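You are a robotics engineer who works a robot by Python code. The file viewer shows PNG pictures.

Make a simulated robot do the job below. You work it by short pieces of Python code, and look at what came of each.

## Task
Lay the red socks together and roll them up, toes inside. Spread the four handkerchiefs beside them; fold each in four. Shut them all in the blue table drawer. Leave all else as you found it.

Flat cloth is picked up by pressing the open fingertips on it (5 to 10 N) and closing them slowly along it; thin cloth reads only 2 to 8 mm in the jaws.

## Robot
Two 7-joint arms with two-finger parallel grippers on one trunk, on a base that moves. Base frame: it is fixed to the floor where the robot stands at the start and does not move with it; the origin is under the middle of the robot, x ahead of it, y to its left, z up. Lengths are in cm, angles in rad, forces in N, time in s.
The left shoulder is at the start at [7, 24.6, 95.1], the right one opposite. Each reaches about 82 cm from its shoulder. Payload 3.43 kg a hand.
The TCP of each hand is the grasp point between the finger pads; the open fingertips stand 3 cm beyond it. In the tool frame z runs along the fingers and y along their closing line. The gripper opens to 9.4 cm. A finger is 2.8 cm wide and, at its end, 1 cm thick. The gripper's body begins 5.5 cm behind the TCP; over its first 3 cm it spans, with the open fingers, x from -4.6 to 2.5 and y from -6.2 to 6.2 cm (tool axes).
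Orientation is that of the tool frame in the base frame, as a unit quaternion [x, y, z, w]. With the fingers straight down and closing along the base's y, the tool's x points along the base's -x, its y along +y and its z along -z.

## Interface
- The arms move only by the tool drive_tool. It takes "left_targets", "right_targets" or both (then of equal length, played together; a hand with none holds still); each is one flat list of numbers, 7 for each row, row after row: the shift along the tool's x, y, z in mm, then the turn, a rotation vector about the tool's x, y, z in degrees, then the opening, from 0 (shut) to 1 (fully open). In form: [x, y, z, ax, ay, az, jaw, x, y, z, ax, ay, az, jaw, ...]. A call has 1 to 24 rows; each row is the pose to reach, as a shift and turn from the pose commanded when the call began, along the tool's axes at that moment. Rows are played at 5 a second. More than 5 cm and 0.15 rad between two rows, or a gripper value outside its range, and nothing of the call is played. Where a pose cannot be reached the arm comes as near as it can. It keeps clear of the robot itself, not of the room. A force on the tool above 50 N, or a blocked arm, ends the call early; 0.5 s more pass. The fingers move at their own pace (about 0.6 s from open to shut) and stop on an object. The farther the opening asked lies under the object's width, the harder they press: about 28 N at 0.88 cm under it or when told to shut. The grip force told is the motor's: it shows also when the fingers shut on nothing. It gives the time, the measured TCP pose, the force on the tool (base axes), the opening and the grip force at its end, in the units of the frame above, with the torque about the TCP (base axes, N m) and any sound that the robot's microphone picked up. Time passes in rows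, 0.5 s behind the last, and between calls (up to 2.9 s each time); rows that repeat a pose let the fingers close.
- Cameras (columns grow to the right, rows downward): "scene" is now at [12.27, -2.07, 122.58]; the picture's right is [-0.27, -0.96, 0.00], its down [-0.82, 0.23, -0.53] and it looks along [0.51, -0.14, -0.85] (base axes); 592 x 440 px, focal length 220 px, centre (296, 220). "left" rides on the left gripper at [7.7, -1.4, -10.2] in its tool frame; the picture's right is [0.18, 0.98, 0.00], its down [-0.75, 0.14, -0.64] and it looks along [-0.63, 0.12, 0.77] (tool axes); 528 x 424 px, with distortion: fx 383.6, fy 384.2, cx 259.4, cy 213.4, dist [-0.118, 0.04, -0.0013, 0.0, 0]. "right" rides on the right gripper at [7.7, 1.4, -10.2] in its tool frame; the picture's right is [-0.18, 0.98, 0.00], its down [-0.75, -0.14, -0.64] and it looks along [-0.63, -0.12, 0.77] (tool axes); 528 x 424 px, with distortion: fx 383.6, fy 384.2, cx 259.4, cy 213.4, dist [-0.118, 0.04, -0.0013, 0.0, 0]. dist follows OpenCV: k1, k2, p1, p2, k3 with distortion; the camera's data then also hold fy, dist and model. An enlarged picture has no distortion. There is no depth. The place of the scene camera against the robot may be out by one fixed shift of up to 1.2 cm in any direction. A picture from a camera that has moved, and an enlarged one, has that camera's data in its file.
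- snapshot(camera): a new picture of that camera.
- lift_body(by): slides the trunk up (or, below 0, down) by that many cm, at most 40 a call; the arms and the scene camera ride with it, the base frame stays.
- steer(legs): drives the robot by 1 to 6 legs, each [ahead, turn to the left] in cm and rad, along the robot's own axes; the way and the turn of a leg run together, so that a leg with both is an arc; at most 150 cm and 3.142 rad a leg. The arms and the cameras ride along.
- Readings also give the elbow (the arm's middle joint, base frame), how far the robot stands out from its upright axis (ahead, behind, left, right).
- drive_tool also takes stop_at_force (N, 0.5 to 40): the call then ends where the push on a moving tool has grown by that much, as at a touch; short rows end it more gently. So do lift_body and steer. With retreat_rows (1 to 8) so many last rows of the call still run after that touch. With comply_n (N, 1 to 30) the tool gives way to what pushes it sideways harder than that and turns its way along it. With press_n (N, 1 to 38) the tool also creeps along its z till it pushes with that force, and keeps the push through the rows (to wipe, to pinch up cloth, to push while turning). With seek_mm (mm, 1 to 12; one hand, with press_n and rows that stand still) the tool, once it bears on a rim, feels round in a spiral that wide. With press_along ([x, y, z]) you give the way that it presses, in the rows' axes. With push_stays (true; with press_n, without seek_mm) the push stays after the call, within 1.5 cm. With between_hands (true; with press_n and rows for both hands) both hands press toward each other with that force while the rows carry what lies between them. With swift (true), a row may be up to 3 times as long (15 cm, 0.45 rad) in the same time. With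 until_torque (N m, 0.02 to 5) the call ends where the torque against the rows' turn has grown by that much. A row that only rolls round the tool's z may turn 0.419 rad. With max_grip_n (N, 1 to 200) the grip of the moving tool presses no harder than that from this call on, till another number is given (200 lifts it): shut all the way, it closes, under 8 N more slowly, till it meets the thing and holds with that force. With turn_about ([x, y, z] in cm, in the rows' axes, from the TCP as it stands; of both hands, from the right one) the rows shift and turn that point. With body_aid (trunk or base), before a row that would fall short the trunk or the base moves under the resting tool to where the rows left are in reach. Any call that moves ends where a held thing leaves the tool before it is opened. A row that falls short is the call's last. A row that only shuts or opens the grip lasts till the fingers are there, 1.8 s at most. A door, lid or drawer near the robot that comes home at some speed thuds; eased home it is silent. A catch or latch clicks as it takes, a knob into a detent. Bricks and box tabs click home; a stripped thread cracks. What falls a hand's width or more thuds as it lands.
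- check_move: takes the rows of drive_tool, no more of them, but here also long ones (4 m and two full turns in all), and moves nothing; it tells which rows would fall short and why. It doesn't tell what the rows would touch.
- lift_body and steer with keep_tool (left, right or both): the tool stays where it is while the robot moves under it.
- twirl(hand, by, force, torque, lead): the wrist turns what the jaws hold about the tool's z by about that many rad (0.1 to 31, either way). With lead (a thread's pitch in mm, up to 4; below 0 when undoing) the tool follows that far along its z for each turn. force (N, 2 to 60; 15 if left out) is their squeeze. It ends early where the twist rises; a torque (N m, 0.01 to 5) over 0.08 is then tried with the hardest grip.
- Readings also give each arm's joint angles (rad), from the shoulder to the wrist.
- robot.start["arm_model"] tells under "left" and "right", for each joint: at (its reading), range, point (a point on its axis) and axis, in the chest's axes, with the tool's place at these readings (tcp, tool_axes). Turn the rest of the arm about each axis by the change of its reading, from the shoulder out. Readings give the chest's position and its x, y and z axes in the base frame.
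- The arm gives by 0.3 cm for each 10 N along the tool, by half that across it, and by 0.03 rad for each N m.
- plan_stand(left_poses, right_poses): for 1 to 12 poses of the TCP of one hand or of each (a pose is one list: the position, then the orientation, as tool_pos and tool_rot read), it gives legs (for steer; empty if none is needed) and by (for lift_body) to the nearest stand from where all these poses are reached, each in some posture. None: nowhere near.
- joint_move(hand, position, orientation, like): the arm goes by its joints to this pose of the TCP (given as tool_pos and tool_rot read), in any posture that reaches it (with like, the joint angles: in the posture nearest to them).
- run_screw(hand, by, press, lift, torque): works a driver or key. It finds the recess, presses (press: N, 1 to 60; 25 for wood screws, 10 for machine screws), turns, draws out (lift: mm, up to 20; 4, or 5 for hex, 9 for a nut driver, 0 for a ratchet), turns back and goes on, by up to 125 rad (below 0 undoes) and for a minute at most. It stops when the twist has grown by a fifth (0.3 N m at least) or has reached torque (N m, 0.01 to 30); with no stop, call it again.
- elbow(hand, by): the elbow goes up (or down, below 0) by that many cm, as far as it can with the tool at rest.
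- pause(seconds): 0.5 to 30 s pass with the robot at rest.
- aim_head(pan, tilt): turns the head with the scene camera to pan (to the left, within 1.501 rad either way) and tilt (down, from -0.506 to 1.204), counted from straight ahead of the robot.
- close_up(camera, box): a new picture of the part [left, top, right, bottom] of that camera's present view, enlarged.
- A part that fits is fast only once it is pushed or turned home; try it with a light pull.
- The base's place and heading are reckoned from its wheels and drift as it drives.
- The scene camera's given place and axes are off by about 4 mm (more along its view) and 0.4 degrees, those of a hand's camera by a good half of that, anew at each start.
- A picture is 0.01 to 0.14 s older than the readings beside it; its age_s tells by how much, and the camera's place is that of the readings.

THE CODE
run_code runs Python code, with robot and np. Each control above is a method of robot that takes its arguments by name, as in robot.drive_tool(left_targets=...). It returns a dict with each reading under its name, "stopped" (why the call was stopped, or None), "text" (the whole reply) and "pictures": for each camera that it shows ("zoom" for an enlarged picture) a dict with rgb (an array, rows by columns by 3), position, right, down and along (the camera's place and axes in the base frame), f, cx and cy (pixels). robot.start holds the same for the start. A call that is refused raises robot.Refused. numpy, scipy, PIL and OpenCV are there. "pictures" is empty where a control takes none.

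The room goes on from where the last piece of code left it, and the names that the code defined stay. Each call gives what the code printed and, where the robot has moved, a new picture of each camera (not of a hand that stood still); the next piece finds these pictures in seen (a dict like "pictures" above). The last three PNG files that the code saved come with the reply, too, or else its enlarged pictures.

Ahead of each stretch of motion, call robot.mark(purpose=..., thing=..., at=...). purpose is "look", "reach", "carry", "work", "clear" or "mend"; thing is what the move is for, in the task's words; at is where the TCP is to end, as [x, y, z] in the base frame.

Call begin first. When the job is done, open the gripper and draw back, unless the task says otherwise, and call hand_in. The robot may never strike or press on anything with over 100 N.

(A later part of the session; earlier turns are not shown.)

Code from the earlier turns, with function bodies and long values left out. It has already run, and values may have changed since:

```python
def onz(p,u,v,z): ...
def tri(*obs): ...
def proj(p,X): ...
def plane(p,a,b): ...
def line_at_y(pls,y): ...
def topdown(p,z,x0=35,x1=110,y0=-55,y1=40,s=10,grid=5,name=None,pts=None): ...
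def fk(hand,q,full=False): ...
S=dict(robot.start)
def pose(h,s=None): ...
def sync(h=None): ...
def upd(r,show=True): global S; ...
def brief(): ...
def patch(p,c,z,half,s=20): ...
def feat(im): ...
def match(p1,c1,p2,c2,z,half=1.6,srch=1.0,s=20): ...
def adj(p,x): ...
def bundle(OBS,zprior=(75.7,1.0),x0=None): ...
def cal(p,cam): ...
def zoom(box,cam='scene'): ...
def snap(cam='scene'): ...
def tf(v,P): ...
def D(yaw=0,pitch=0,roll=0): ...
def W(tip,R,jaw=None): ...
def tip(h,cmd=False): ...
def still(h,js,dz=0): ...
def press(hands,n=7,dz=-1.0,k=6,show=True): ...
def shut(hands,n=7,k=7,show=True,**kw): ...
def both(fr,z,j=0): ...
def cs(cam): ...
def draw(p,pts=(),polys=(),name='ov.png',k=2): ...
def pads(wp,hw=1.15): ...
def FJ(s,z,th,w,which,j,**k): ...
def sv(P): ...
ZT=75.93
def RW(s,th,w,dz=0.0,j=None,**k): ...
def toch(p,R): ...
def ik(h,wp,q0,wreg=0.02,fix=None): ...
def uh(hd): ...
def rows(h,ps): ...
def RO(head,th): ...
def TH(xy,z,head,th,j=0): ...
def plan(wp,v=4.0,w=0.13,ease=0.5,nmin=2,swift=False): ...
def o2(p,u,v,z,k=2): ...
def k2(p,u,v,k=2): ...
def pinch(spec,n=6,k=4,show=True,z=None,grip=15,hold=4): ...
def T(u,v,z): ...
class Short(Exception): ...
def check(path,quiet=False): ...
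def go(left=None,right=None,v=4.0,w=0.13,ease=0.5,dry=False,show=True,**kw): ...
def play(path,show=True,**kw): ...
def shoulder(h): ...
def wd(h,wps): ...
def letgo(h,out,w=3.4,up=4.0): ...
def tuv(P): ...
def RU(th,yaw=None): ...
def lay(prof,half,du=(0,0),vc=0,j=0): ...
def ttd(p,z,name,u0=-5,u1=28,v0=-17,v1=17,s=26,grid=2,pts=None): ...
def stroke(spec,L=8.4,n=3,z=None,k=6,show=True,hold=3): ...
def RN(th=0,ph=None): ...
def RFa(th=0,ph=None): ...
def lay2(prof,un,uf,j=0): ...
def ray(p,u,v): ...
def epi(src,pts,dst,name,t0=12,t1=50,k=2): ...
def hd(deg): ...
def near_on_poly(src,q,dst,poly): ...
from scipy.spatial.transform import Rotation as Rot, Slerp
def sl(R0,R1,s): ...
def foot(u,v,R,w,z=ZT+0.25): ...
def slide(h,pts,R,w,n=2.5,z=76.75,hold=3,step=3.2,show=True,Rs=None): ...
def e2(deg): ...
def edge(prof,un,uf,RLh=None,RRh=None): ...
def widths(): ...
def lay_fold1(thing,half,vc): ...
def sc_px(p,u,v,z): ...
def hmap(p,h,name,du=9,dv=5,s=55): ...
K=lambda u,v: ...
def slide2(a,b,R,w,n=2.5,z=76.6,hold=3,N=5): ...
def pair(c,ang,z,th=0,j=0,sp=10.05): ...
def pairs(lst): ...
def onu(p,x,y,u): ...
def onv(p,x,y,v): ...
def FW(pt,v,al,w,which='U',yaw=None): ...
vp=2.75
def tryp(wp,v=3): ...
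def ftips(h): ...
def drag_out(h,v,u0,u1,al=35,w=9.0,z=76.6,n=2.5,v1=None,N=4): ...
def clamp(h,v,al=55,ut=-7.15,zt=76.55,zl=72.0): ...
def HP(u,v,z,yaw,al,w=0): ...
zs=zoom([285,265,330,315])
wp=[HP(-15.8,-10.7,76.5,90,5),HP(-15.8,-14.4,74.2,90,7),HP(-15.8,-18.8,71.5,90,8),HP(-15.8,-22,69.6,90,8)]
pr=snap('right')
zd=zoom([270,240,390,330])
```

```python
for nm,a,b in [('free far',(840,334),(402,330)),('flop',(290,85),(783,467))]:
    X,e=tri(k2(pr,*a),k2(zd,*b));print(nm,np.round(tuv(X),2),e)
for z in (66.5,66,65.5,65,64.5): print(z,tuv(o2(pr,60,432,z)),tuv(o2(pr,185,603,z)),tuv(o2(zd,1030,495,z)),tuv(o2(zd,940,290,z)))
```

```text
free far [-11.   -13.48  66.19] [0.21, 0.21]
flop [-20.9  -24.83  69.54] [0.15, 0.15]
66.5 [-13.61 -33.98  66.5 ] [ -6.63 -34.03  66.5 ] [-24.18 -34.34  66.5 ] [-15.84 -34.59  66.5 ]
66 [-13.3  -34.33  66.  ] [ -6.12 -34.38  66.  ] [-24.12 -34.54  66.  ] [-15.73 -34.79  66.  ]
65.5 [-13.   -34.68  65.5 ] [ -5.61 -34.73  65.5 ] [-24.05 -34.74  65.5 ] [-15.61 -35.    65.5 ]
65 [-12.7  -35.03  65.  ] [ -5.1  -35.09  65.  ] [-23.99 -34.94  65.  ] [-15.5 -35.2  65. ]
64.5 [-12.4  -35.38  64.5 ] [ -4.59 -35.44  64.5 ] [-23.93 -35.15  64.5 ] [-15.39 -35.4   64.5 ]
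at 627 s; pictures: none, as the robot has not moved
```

```python
ZF=65.0
robot.mark(purpose='carry',thing='purple handkerchief',at=list(map(float,HP(-15.8,-24.6,66.3,90,17)[0])))
go(right=[HP(-15.8,-23.6,67.8,90,13),HP(-15.8,-24.6,66.3,90,17)],v=[1.8,1.2],show=False)
vk=-26.4
wp=[HP(-15.8,-24.9,66.65,90,15,2.0),HP(-15.8,-25.9,67.25,90,11,3.6),HP(-15.8,-26.1,71,90,4,3.6),HP(-15.5,-26,77.5,55,8,5),FW((-12,79.5),vk,27,8.5,'C')]
robot.mark(purpose='clear',thing='purple handkerchief',at=list(map(float,wp[-1][0])))
go(right=wp,v=[1,1,2.5,3.5,3.5],w=0.15)
zd=zoom([270,200,400,330]); draw(zd,name='b.png')
pr=snap('right'); draw(pr,name='a.png')
```

```text
t 632.5 stopped: None
  left pos [48.69 16.64 98.64] z [ 0.13 -0.05 -0.99] y [ 0.32  0.95 -0.  ] F [ 0.3 -0.1 -0.2] w 7.03 gf 0.2 q [ 1.51  1.02  1.45  2.15 -1.31 -1.6   1.2 ]
  right pos [ 43.7  -29.79  82.19] z [ 0.44  0.05 -0.9 ] y [0.89 0.1  0.44] F [-0.8  1.1 -1.8] w 8.51 gf 0.0 q [ 1.16  1.38  1.03  2.33 -0.07  1.07 -0.33]
at 633 s; pictures: scene, right, b.png, a.png
```

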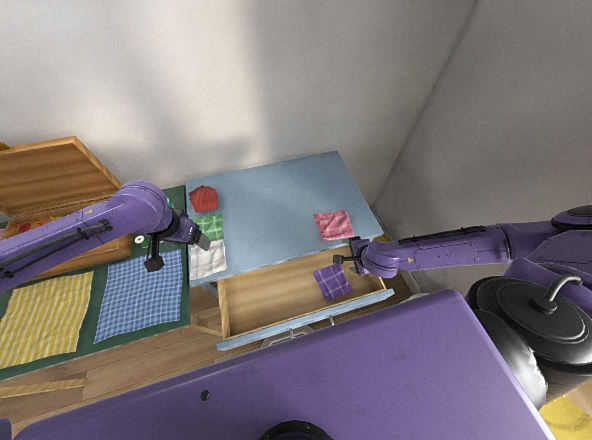

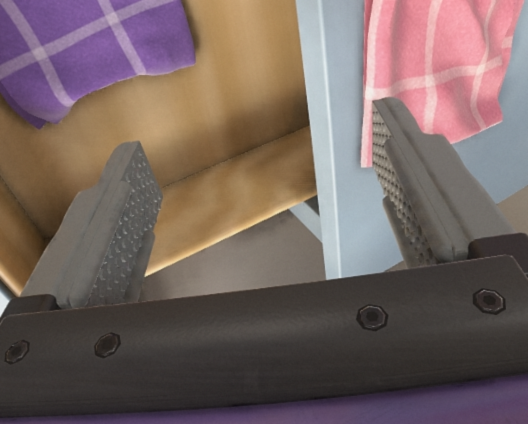

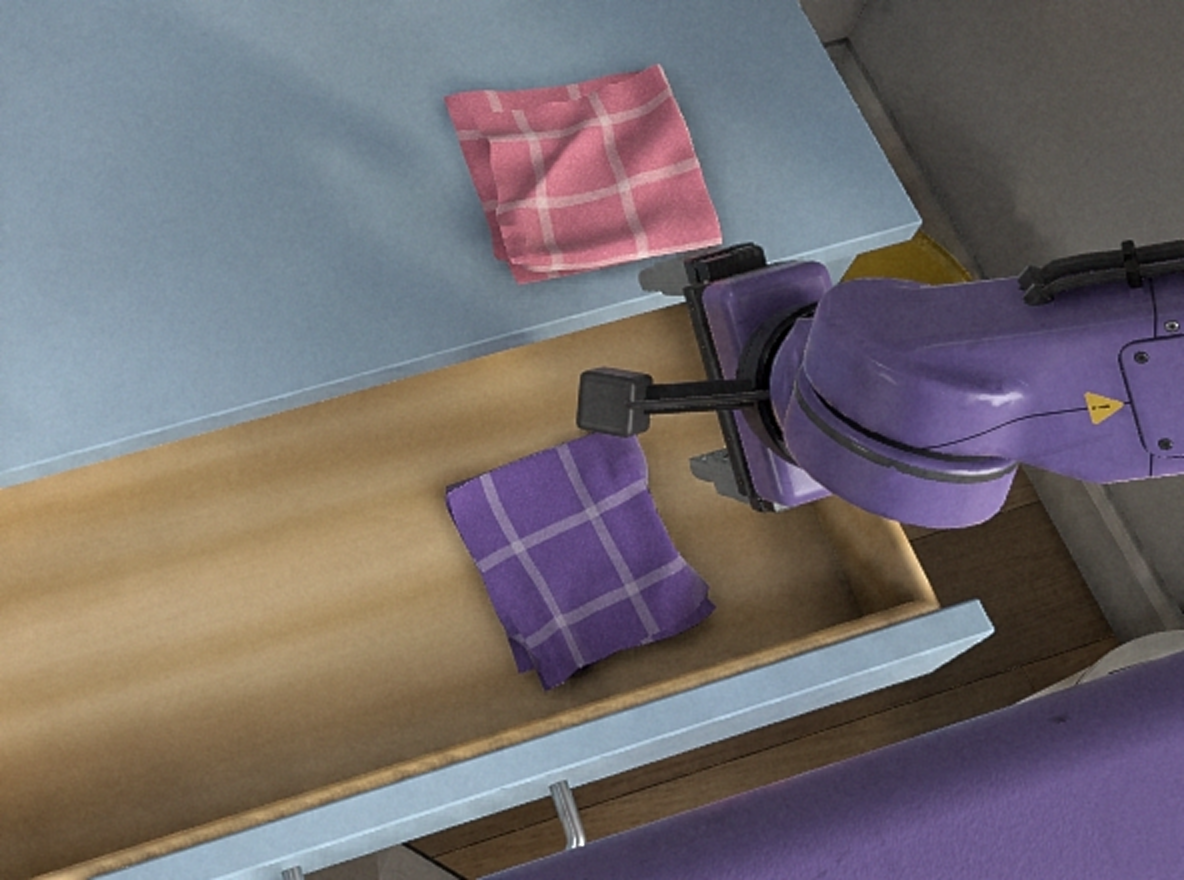

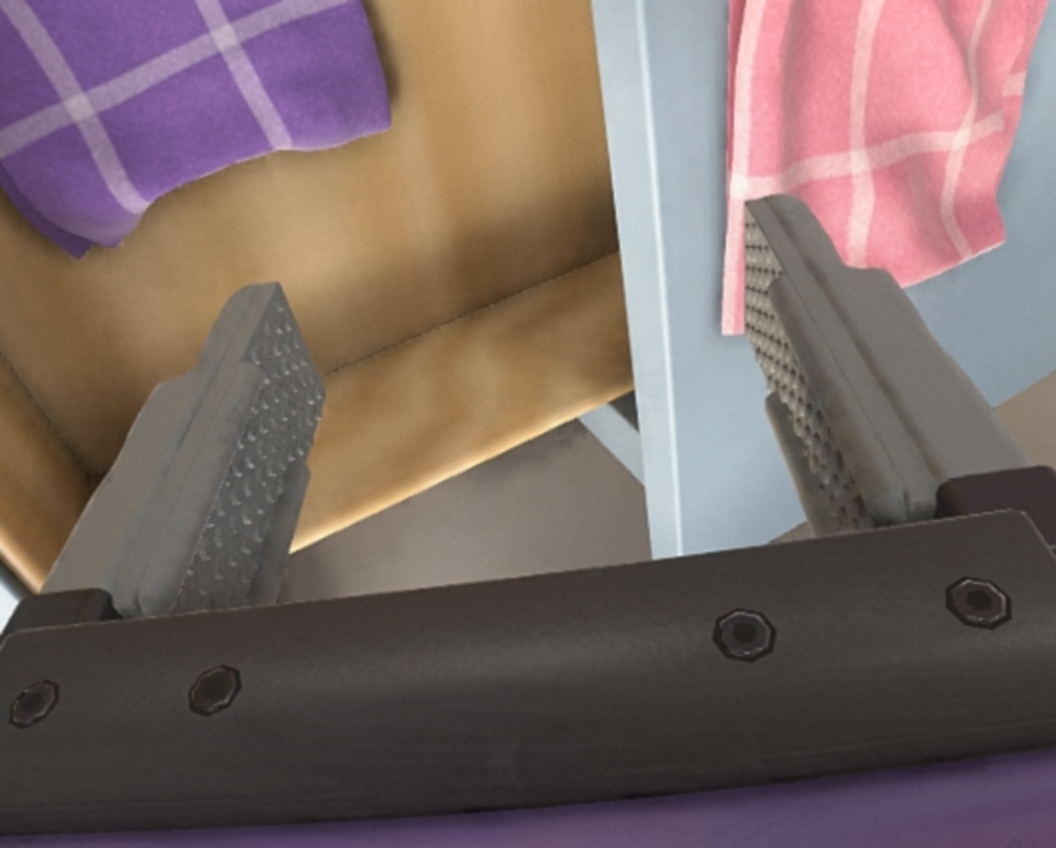

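```python
zs=zoom([305,255,365,310]); draw(zs,name='a.png')
ttd(zs,ZF+0.7,'b.png',u0=-27,u1=-6,v0=-32,v1=-10,s=40,grid=1)
ttd(zd,ZT+0.5,'c.png',u0=-9,u1=12,v0=-37,v1=-15,s=40,grid=1)
```

```text
at 633 s; pictures: a.png, b.png, c.png
```

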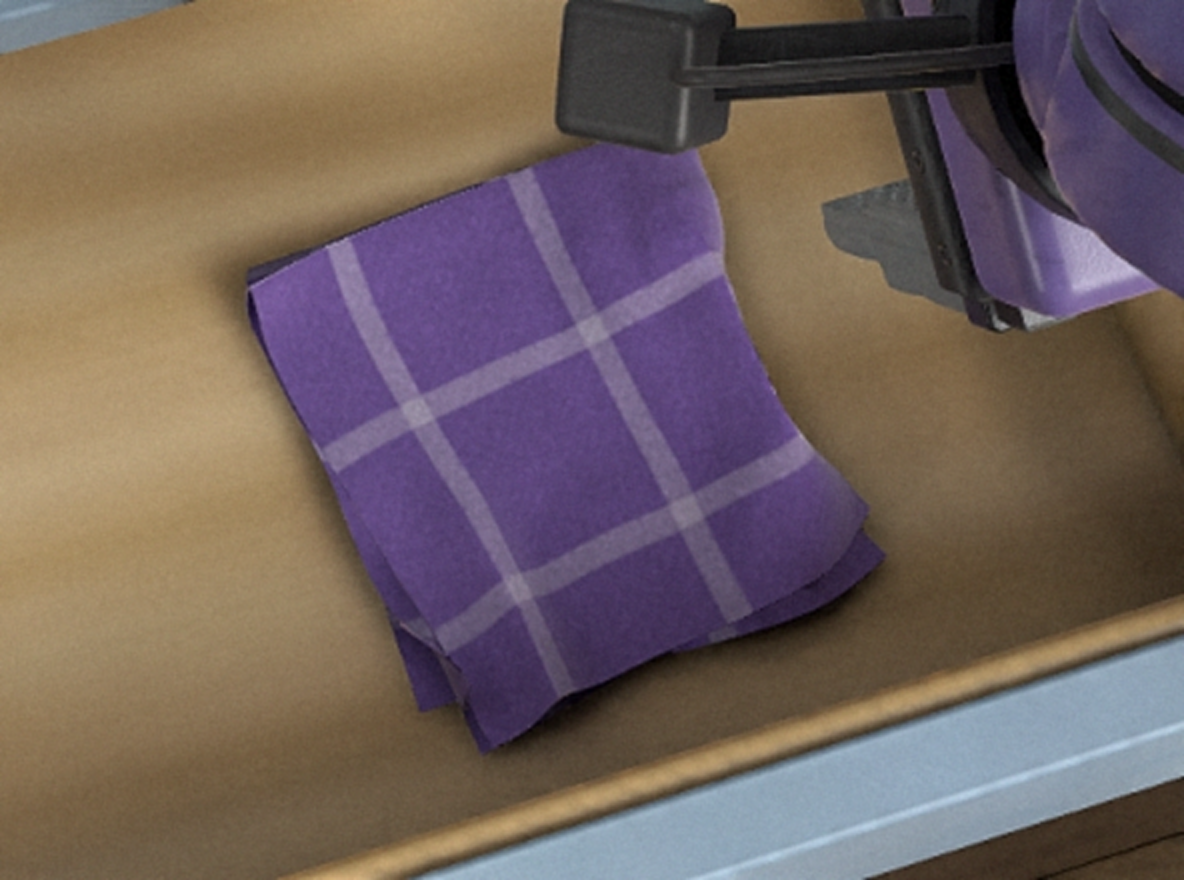

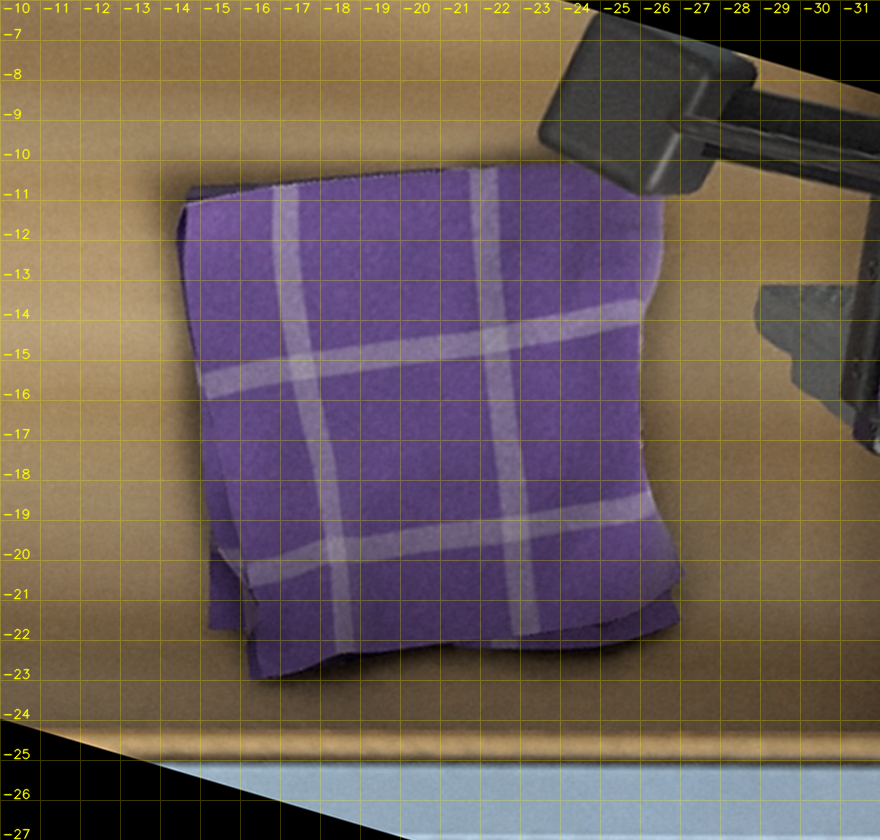

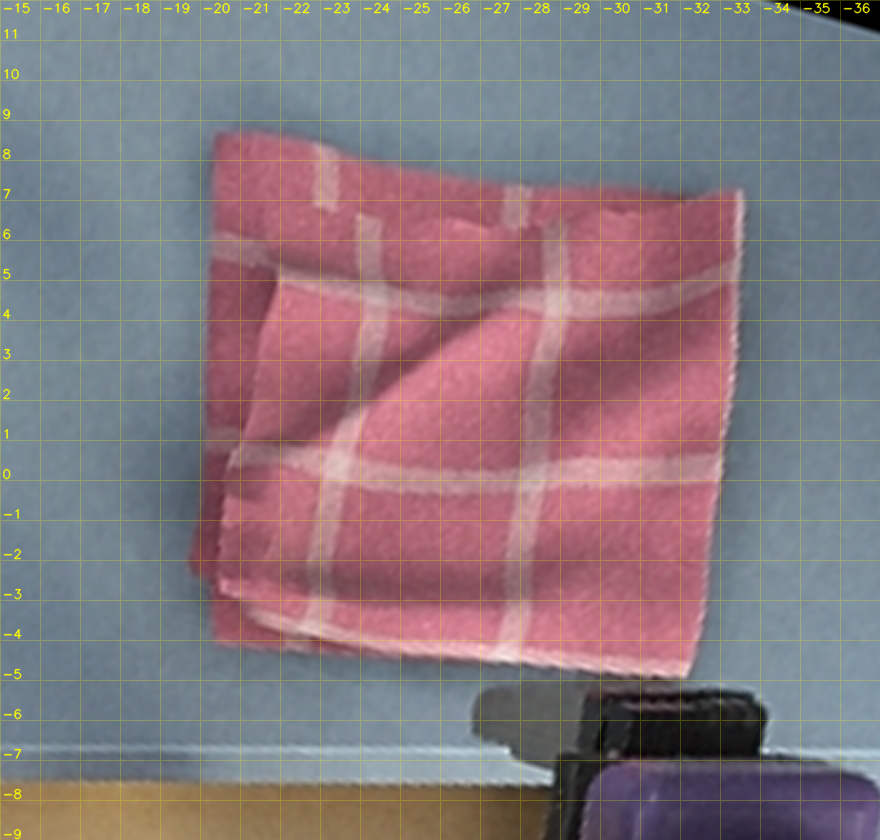

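```python
def clamp(h,v,al=55,ut=-7.1,zt=76.6,zl=72.0,grip=15):
    wp=[FW((-4.9,77.6),v,46,8.7),FW((ut-0.25,zl),v,al,7.4,'L'),FW((ut-0.15,74.7),v,al,3.8,'L'),FW((ut-0.05,75.9),v,al,1.7,'L')]
    path=plan({h:wp},[2,2,1.4,1.0],0.14,0.5,swift=False)
    path[h]+=[FW((ut,zt),v,al,0,'C')]*4
    if not check(path,True)['ok']: raise Short('clamp')
    return play(path,True,max_grip_n=grip)
vk=-26.4
robot.mark(purpose='reach',thing='pink handkerchief',at=list(map(float,FW((-0.55,77),vk,35,9)[0])))
go(right=[FW((-3,80.2),vk,33,9),FW((-0.6,78),vk,35,9.0)],v=[3.5,2.2],show=False)
robot.mark(purpose='carry',thing='pink handkerchief',at=list(map(float,FW((-5.8,76.3),vk,35,9)[0])))
drag_out('right',vk,-0.55,-5.8)
print(ftips('right'))
pr=snap('right'); draw(pr,pts=[T(-6.5,vk,ZT),T(-9.6,vk,ZT+0.4)],name='a.png')
```

```text
t 636.6 stopped: None
  left pos [48.67 16.66 98.62] z [ 0.13 -0.05 -0.99] y [ 0.32  0.95 -0.  ] F [ 0.6  0.  -0.2] w 7.03 gf 0.1 q [ 1.51  1.02  1.45  2.15 -1.31 -1.6   1.2 ]
  right pos [ 45.84 -29.52  75.99] z [ 0.57  0.06 -0.82] y [0.82 0.09 0.57] F [1.2 1.2 3.1] w 9.03 gf 2.1 q [ 1.02  1.19  1.01  2.09 -0.42  1.02  0.02]
[array([ -5.94, -26.39,  76.11]), array([-13.35, -26.36,  70.95])]
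at 637 s; pictures: scene, right, a.png
```

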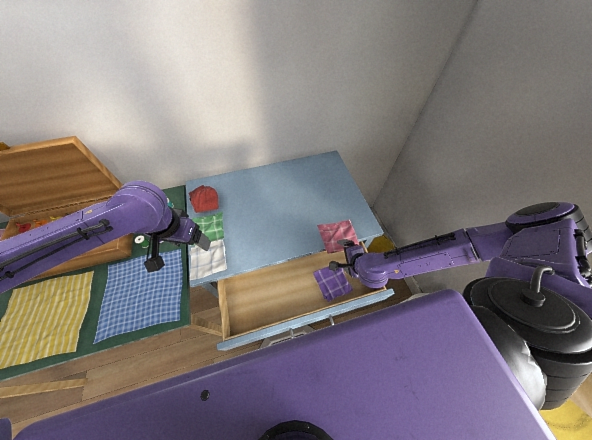

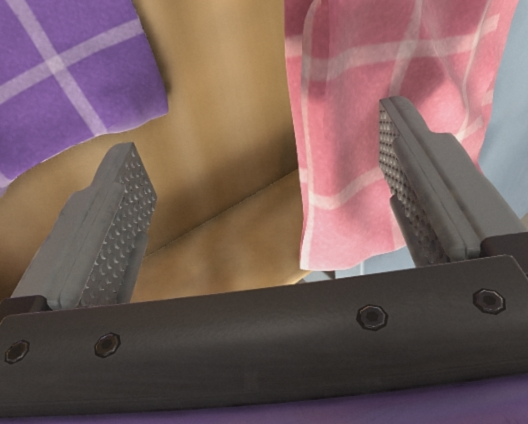

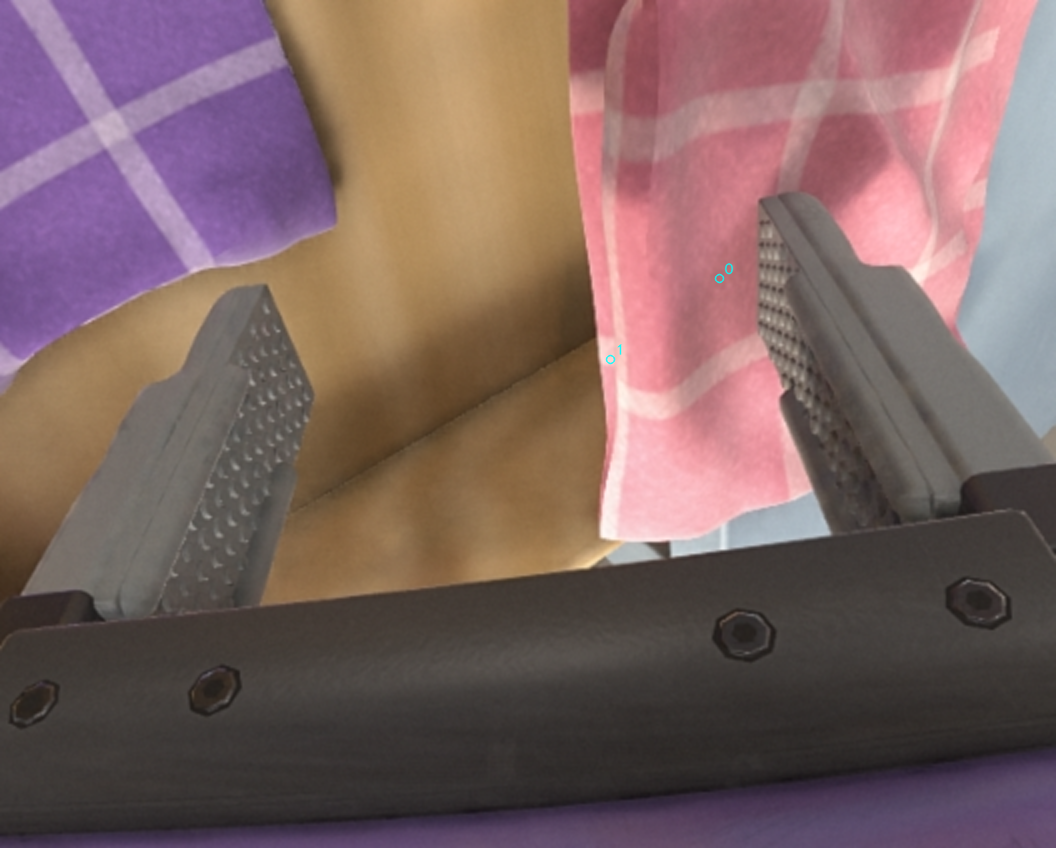

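```python
robot.mark(purpose='reach',thing='pink handkerchief',at=list(map(float,FW((-7.1,76.6),vk,55,0,'C')[0])))
clamp('right',vk)
print(ftips('right'))
pr=snap('right'); draw(pr,name='a.png')
```

```text
t 639.3 stopped: None
  left pos [48.7  16.64 98.63] z [ 0.13 -0.05 -0.99] y [ 0.32  0.95 -0.  ] F [ 0.6  0.  -0.9] w 7.03 gf 0.1 q [ 1.51  1.02  1.45  2.15 -1.31 -1.6   1.2 ]
  right pos [ 47.58 -29.4   78.15] z [ 0.81  0.09 -0.58] y [0.58 0.07 0.81] F [-1.   0.6 -2.8] w 3.26 gf 0.1 q [ 0.91  1.16  1.01  2.05 -0.99  1.24  0.25]
[array([ -6.23, -26.45,  77.74]), array([ -8.12, -26.45,  75.08])]
at 640 s; pictures: scene, right, a.png
```

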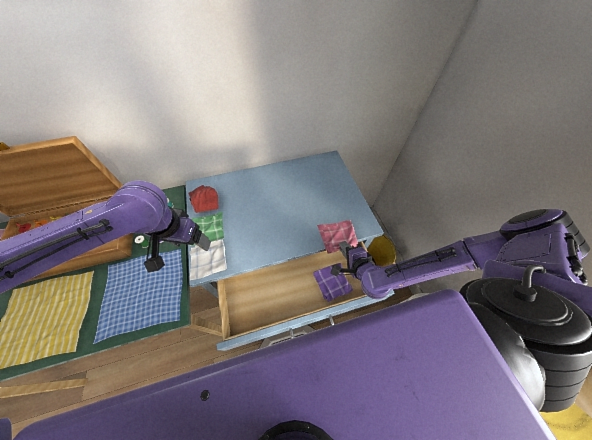

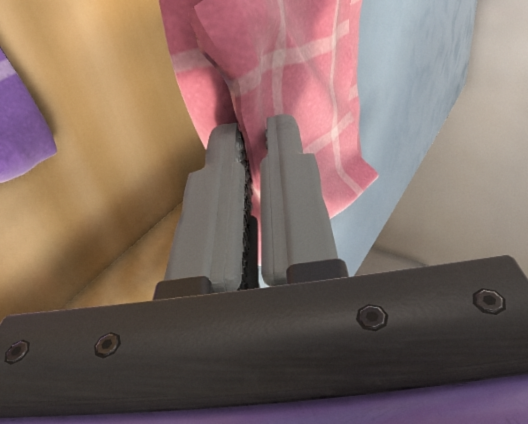

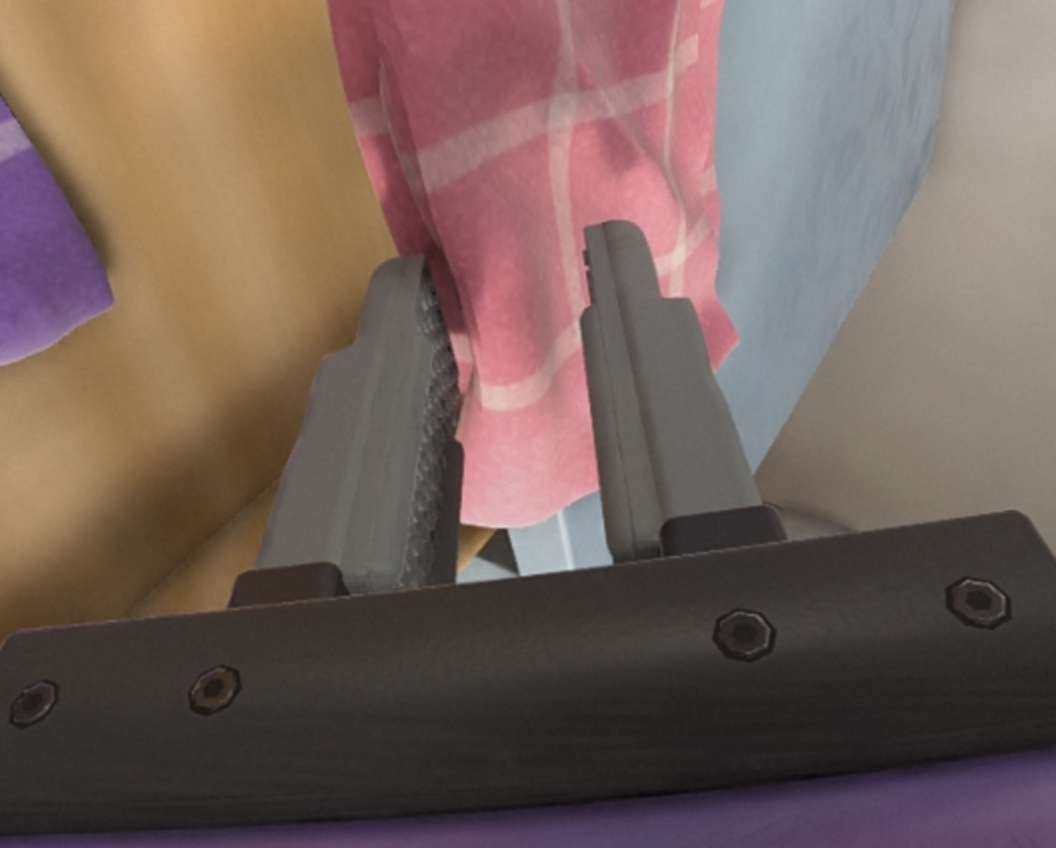

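```python
play({'right':[FW((-7.1,76.6),vk,55,0,'C')]*2})
pr=snap('right'); draw(pr,name='a.png')
```

```text
t 641.4 stopped: None
  left pos [48.7  16.64 98.62] z [ 0.13 -0.05 -0.99] y [ 0.32  0.95 -0.  ] F [ 0.4 -0.2 -0.8] w 7.03 gf 0.1 q [ 1.51  1.02  1.45  2.15 -1.31 -1.6   1.2 ]
  right pos [ 47.51 -29.36  78.19] z [ 0.81  0.1  -0.58] y [0.57 0.07 0.82] F [-1.2  0.7 -1.8] w 0.33 gf 15.4 q [ 0.91  1.16  1.01  2.05 -0.99  1.25  0.25]
at 641 s; pictures: scene, right, a.png
```

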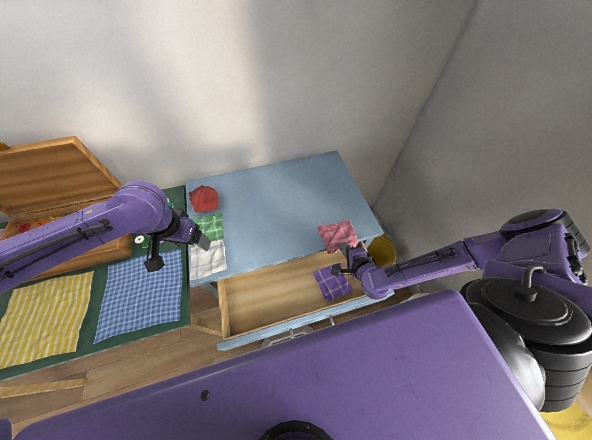

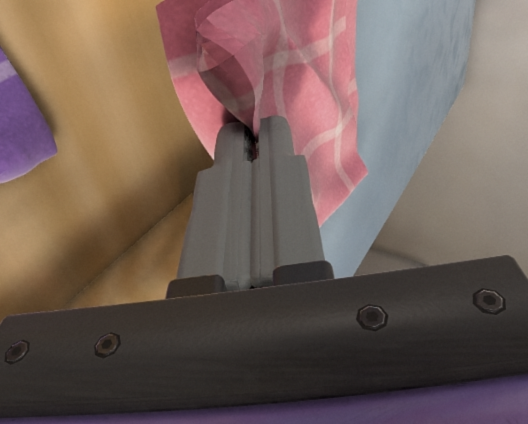

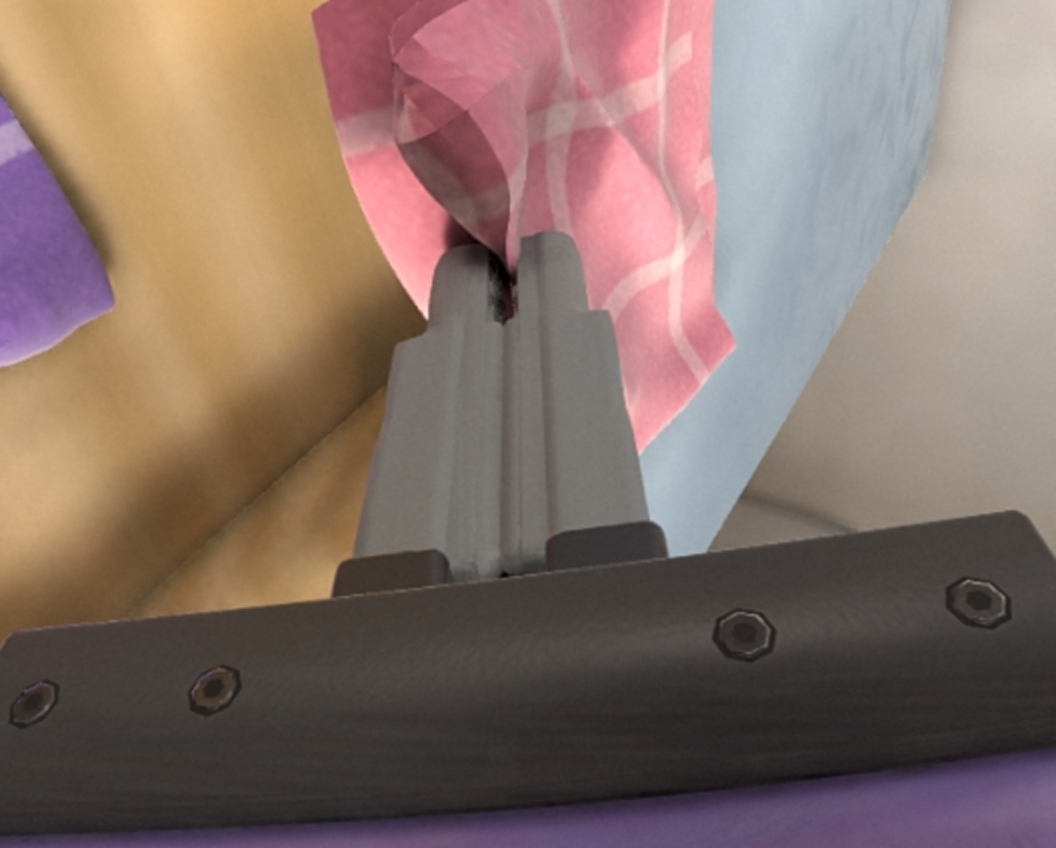

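```python
zr=zoom([140,0,330,190],'right'); draw(zr,name='a.png')
zs=zoom([310,212,375,268]); draw(zs,name='b.png')
```

```text
at 641 s; pictures: a.png, b.png
```

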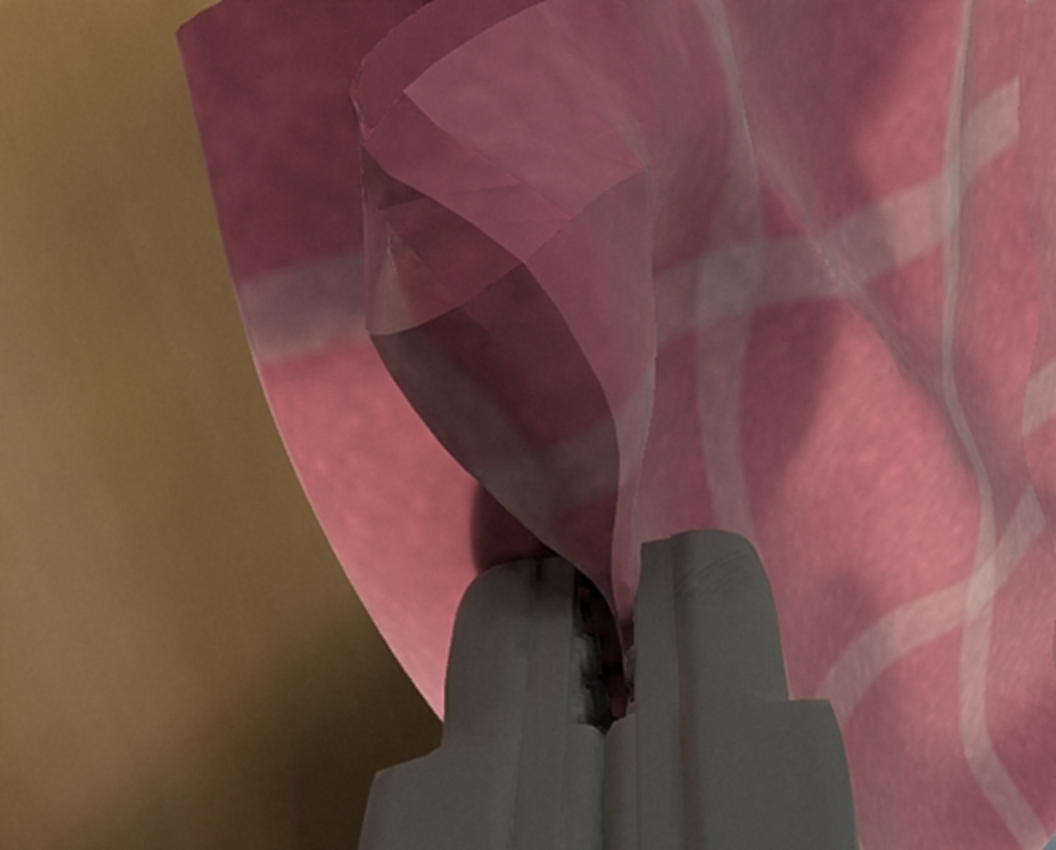

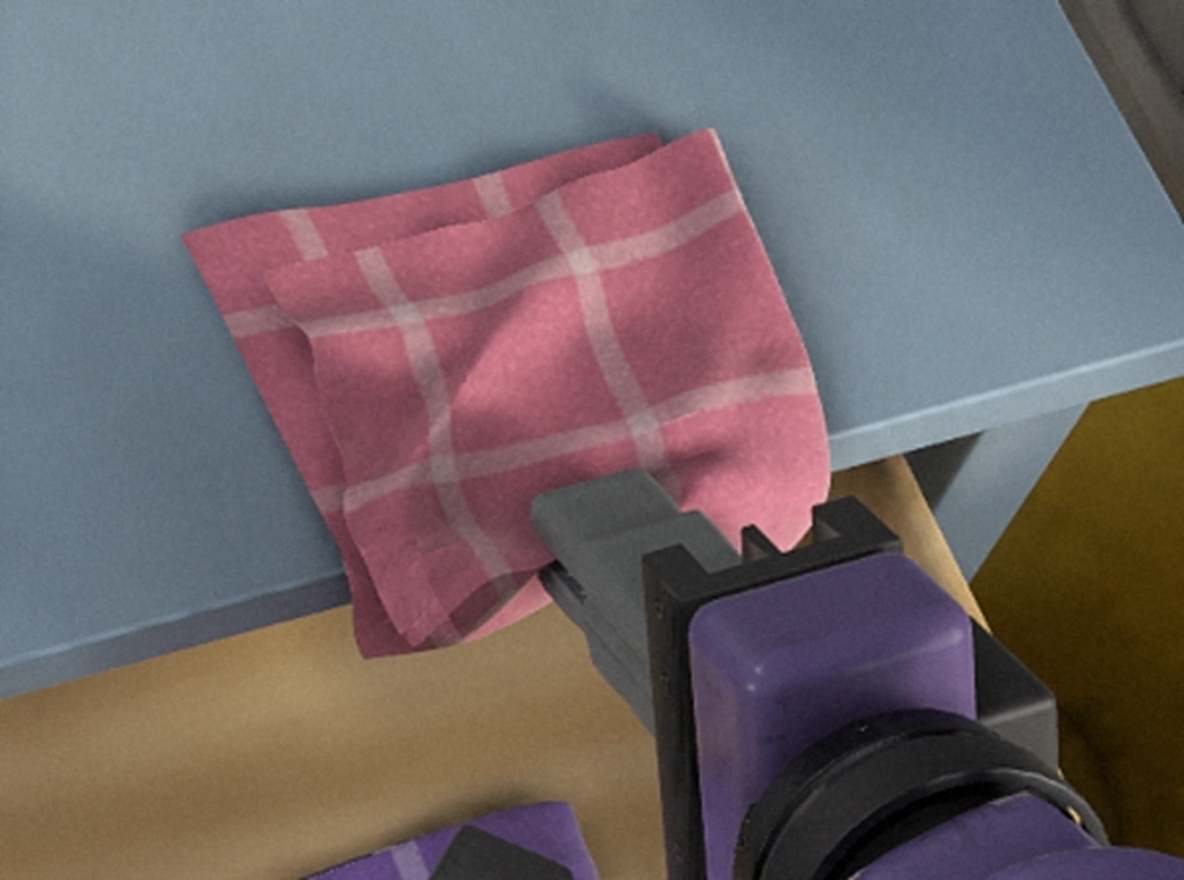

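```python
robot.mark(purpose='mend',thing='pink handkerchief',at=list(map(float,FW((-11.5,72),vk,60,7.4,'L')[0])))
go(right=[FW((-7.9,76.4),vk,55,2.2,'L'),FW((-11.3,75.6),vk,57,5,'L'),FW((-11.8,71.6),vk,60,7.4,'L')],v=[1.2,2,2],max_grip_n=200)
print(ftips('right'))
pr=snap('right'); draw(pr,name='a.png')
zs=zoom([310,212,375,268]); draw(zs,name='b.png')
```

```text
t 643.0 stopped: None
  left pos [48.68 16.64 98.63] z [ 0.13 -0.05 -0.99] y [ 0.32  0.95 -0.  ] F [ 0.7 -0.2 -0.3] w 7.03 gf 0.1 q [ 1.51  1.02  1.45  2.14 -1.31 -1.6   1.2 ]
  right pos [ 44.58 -29.77  76.22] z [ 0.86  0.1  -0.51] y [0.5  0.06 0.86] F [-1.3  1.4 -2.5] w 7.36 gf 0.1 q [ 0.78  1.11  1.01  1.98 -1.22  1.4   0.31]
[array([ -8.19, -26.45,  77.87]), array([-11.92, -26.48,  71.53])]
at 643 s; pictures: scene, right, a.png, b.png
```

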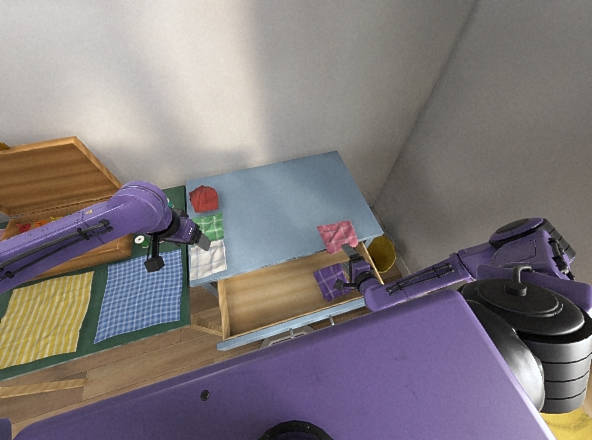

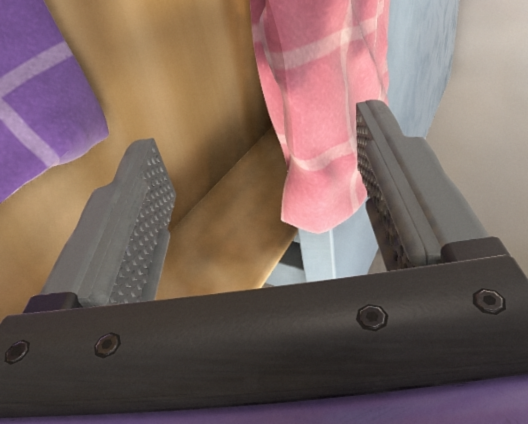

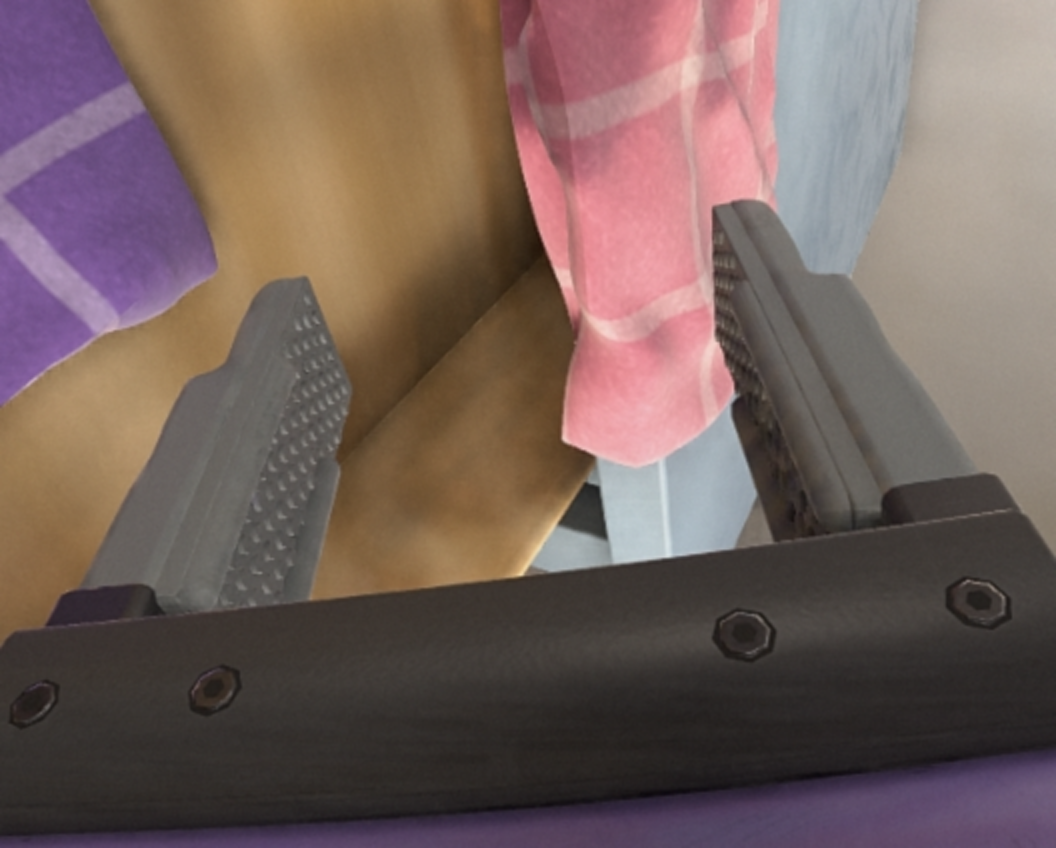

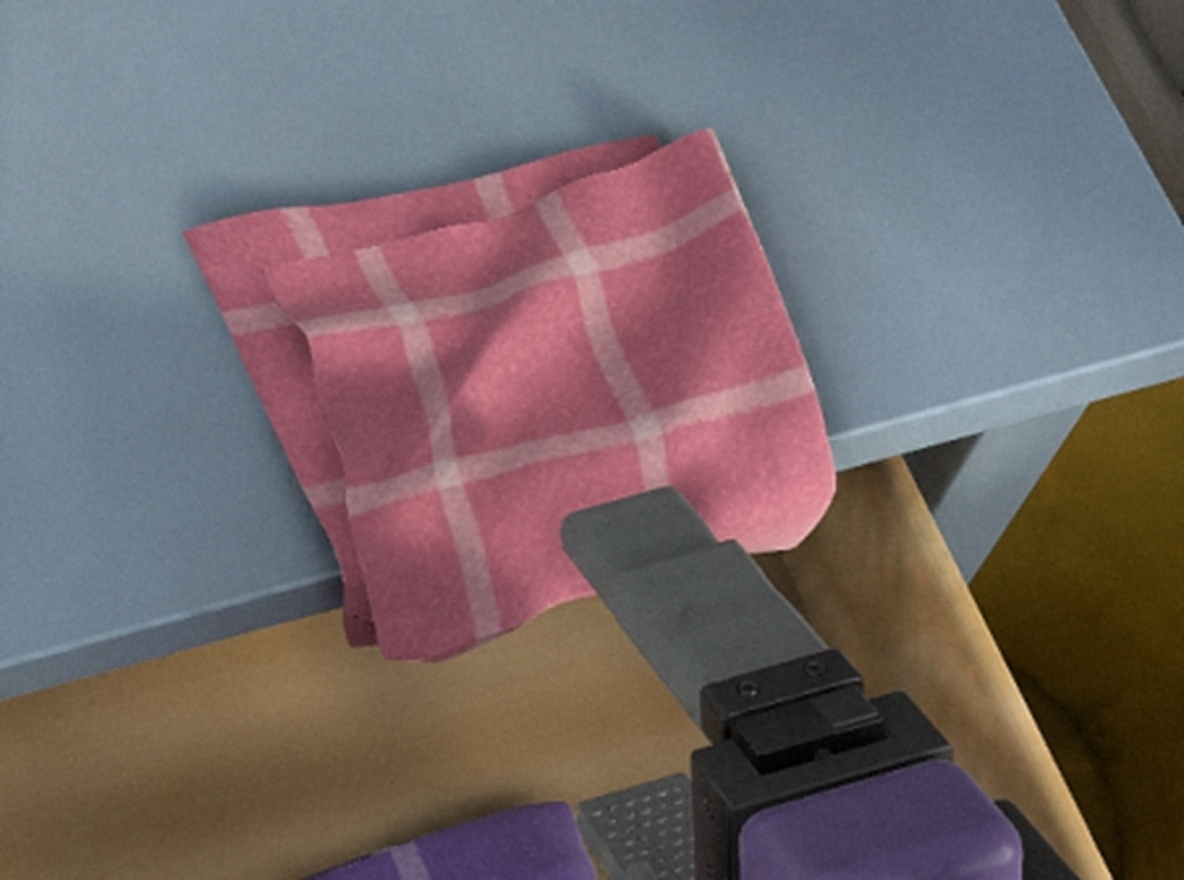

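```python
for q in [(507,20),(510,90),(530,190),(548,245),(565,290),(578,335),(563,440)]:
    print(q,[np.round(onv(pr,*q,v_),1) for v_ in (-24,-26.4,-29)])
print('scene',[np.round(tuv(o2(zs,565,601,z)),1) for z in (76,75,74,73)])
print('scene corner',[np.round(tuv(o2(zs,795,547,z)),1) for z in (76,75,74,73)])
print('cam corner',[np.round(onv(pr,563,440,v_),1) for v_ in (-31,-32,-33)])
```

```text
(507, 20) [array([  0.8, -24. ,  68.4]), array([ 10.5, -26.4,  62. ]), array([ 21., -29.,  55.])]
(510, 90) [array([ -5.1, -24. ,  72.1]), array([  1.8, -26.4,  67.3]), array([  9.4, -29. ,  62.2])]
(530, 190) [array([-10. , -24. ,  75.5]), array([ -5.3, -26.4,  72.2]), array([ -0.1, -29. ,  68.7])]
(548, 245) [array([-11.8, -24. ,  76.8]), array([ -7.8, -26.4,  74.1]), array([ -3.4, -29. ,  71.3])]
(565, 290) [array([-12.9, -24. ,  77.7]), array([ -9.4, -26.4,  75.4]), array([ -5.6, -29. ,  73. ])]
(578, 335) [array([-13.8, -24. ,  78.3]), array([-10.7, -26.4,  76.4]), array([ -7.4, -29. ,  74.3])]
(563, 440) [array([-15.6, -24. ,  79.1]), array([-13.4, -26.4,  77.5]), array([-10.9, -29. ,  75.8])]
scene [array([ -8.8, -25.2,  76. ]), array([ -8.4, -25.6,  75. ]), array([ -8.1, -25.9,  74. ]), array([ -7.7, -26.2,  73. ])]
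scene corner [array([ -9., -31.,  76.]), array([ -8.7, -31.4,  75. ]), array([ -8.3, -31.8,  74. ]), array([ -8. , -32.2,  73. ])]
cam corner [array([ -9. , -31. ,  74.4]), array([ -8.1, -32. ,  73.7]), array([ -7.1, -33. ,  73.1])]
at 643 s; pictures: none, as the robot has not moved
```

```python
def scoop(h,v,al=60,w=7.8,pre=()):
    wp=list(pre)+[FW((-8.0,71.6),v,al,w,'L'),FW((-5.65,71.8),v,al,w,'L'),FW((-5.75,72.65),v,al,w,'L'),FW((-6.85,73.7),v,al,w,'L'),FW((-6.95,75.9),v,al,w,'L')]
    return go(**{h:wp},v=[2.2]*len(pre)+[2.2,1.5,1.0,1.0,1.3],w=0.14,show=False,max_grip_n=200)
def shut(h,v,al=60,w=7.8):
    ps=[FW((-6.95,76.0+0.05*i),v,al,wi,'L') for i,wi in enumerate([w*0.85,w*0.62,w*0.38,w*0.17])]+[FW((-6.9,76.42),v,al,0,'C')]*3
    return play({h:ps},True)
robot.mark(purpose='mend',thing='pink handkerchief',at=list(map(float,FW((-6.9,76.4),vk,60,0,'C')[0])))
scoop('right',vk)
print(ftips('right'),S['right_force'])
pr=snap('right'); draw(pr,name='a.png')
```

```text
[array([ -3.1 , -26.4 ,  82.35]), array([ -6.99, -26.42,  75.76])] [-1.1, 0.5, -3.5]
at 645 s; pictures: scene, right, a.png
```

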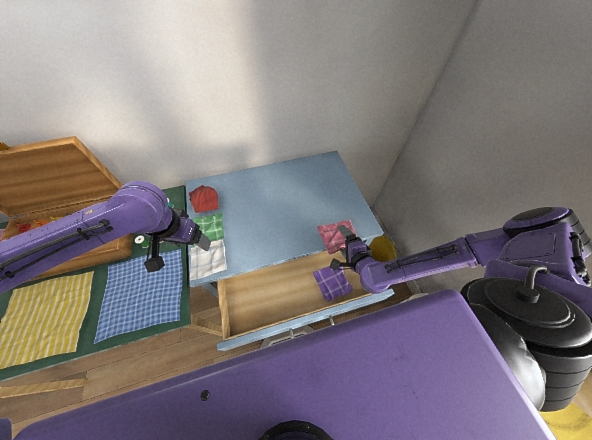

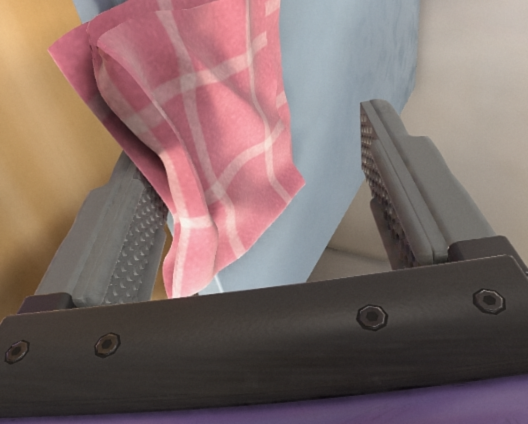

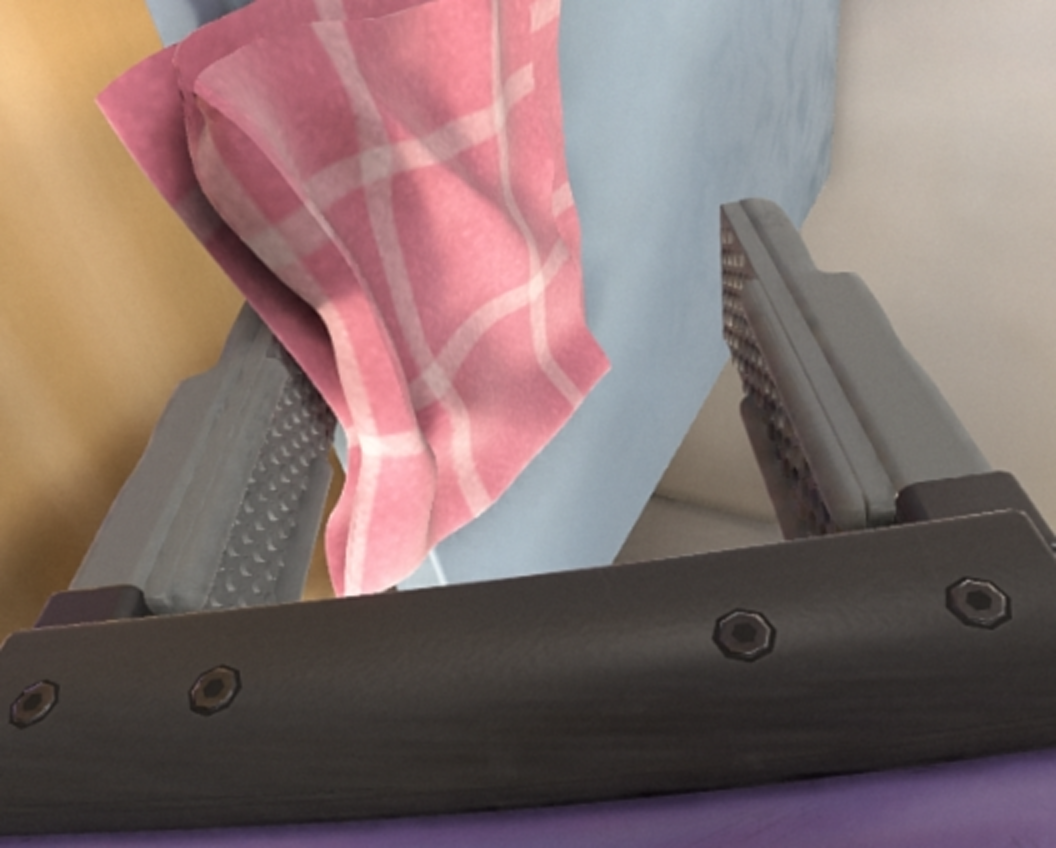

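```python
shut('right',vk)
pr=snap('right'); draw(pr,name='a.png')
if 0.25<widths()[1]<0.75:
    wp=[HP(-8.6,vk,79.5,0,48),HP(-11.5,vk+0.5,84.8,0,30),HP(-14.5,-22,85.5,30,12),HP(-16.2,-15,82.5,68,3),HP(-16.2,-10.5,79.0,90,2)]
    print(wd('right',wp))
    robot.mark(purpose='carry',thing='pink handkerchief',at=list(map(float,wp[-1][0])))
    go(right=wp,v=[2.5,3,3,3,2.5],w=0.14)
    pr=snap('right'); draw(pr,name='b.png')
    zs=zoom([280,250,360,320]); draw(zs,name='c.png')
```

```text
t 646.9 stopped: None
  left pos [48.7  16.64 98.63] z [ 0.13 -0.05 -0.99] y [ 0.32  0.95 -0.  ] F [ 0.5 -0.2  0. ] w 7.03 gf 0.1 q [ 1.51  1.02  1.45  2.14 -1.31 -1.6   1.2 ]
  right pos [ 47.6  -29.39  77.74] z [ 0.86  0.1  -0.51] y [0.5  0.06 0.86] F [-1.   1.2 -2.1] w 0.78 gf 11.4 q [ 0.85  1.13  1.03  2.   -1.13  1.32  0.29]
at 647 s; pictures: scene, right, a.png
```

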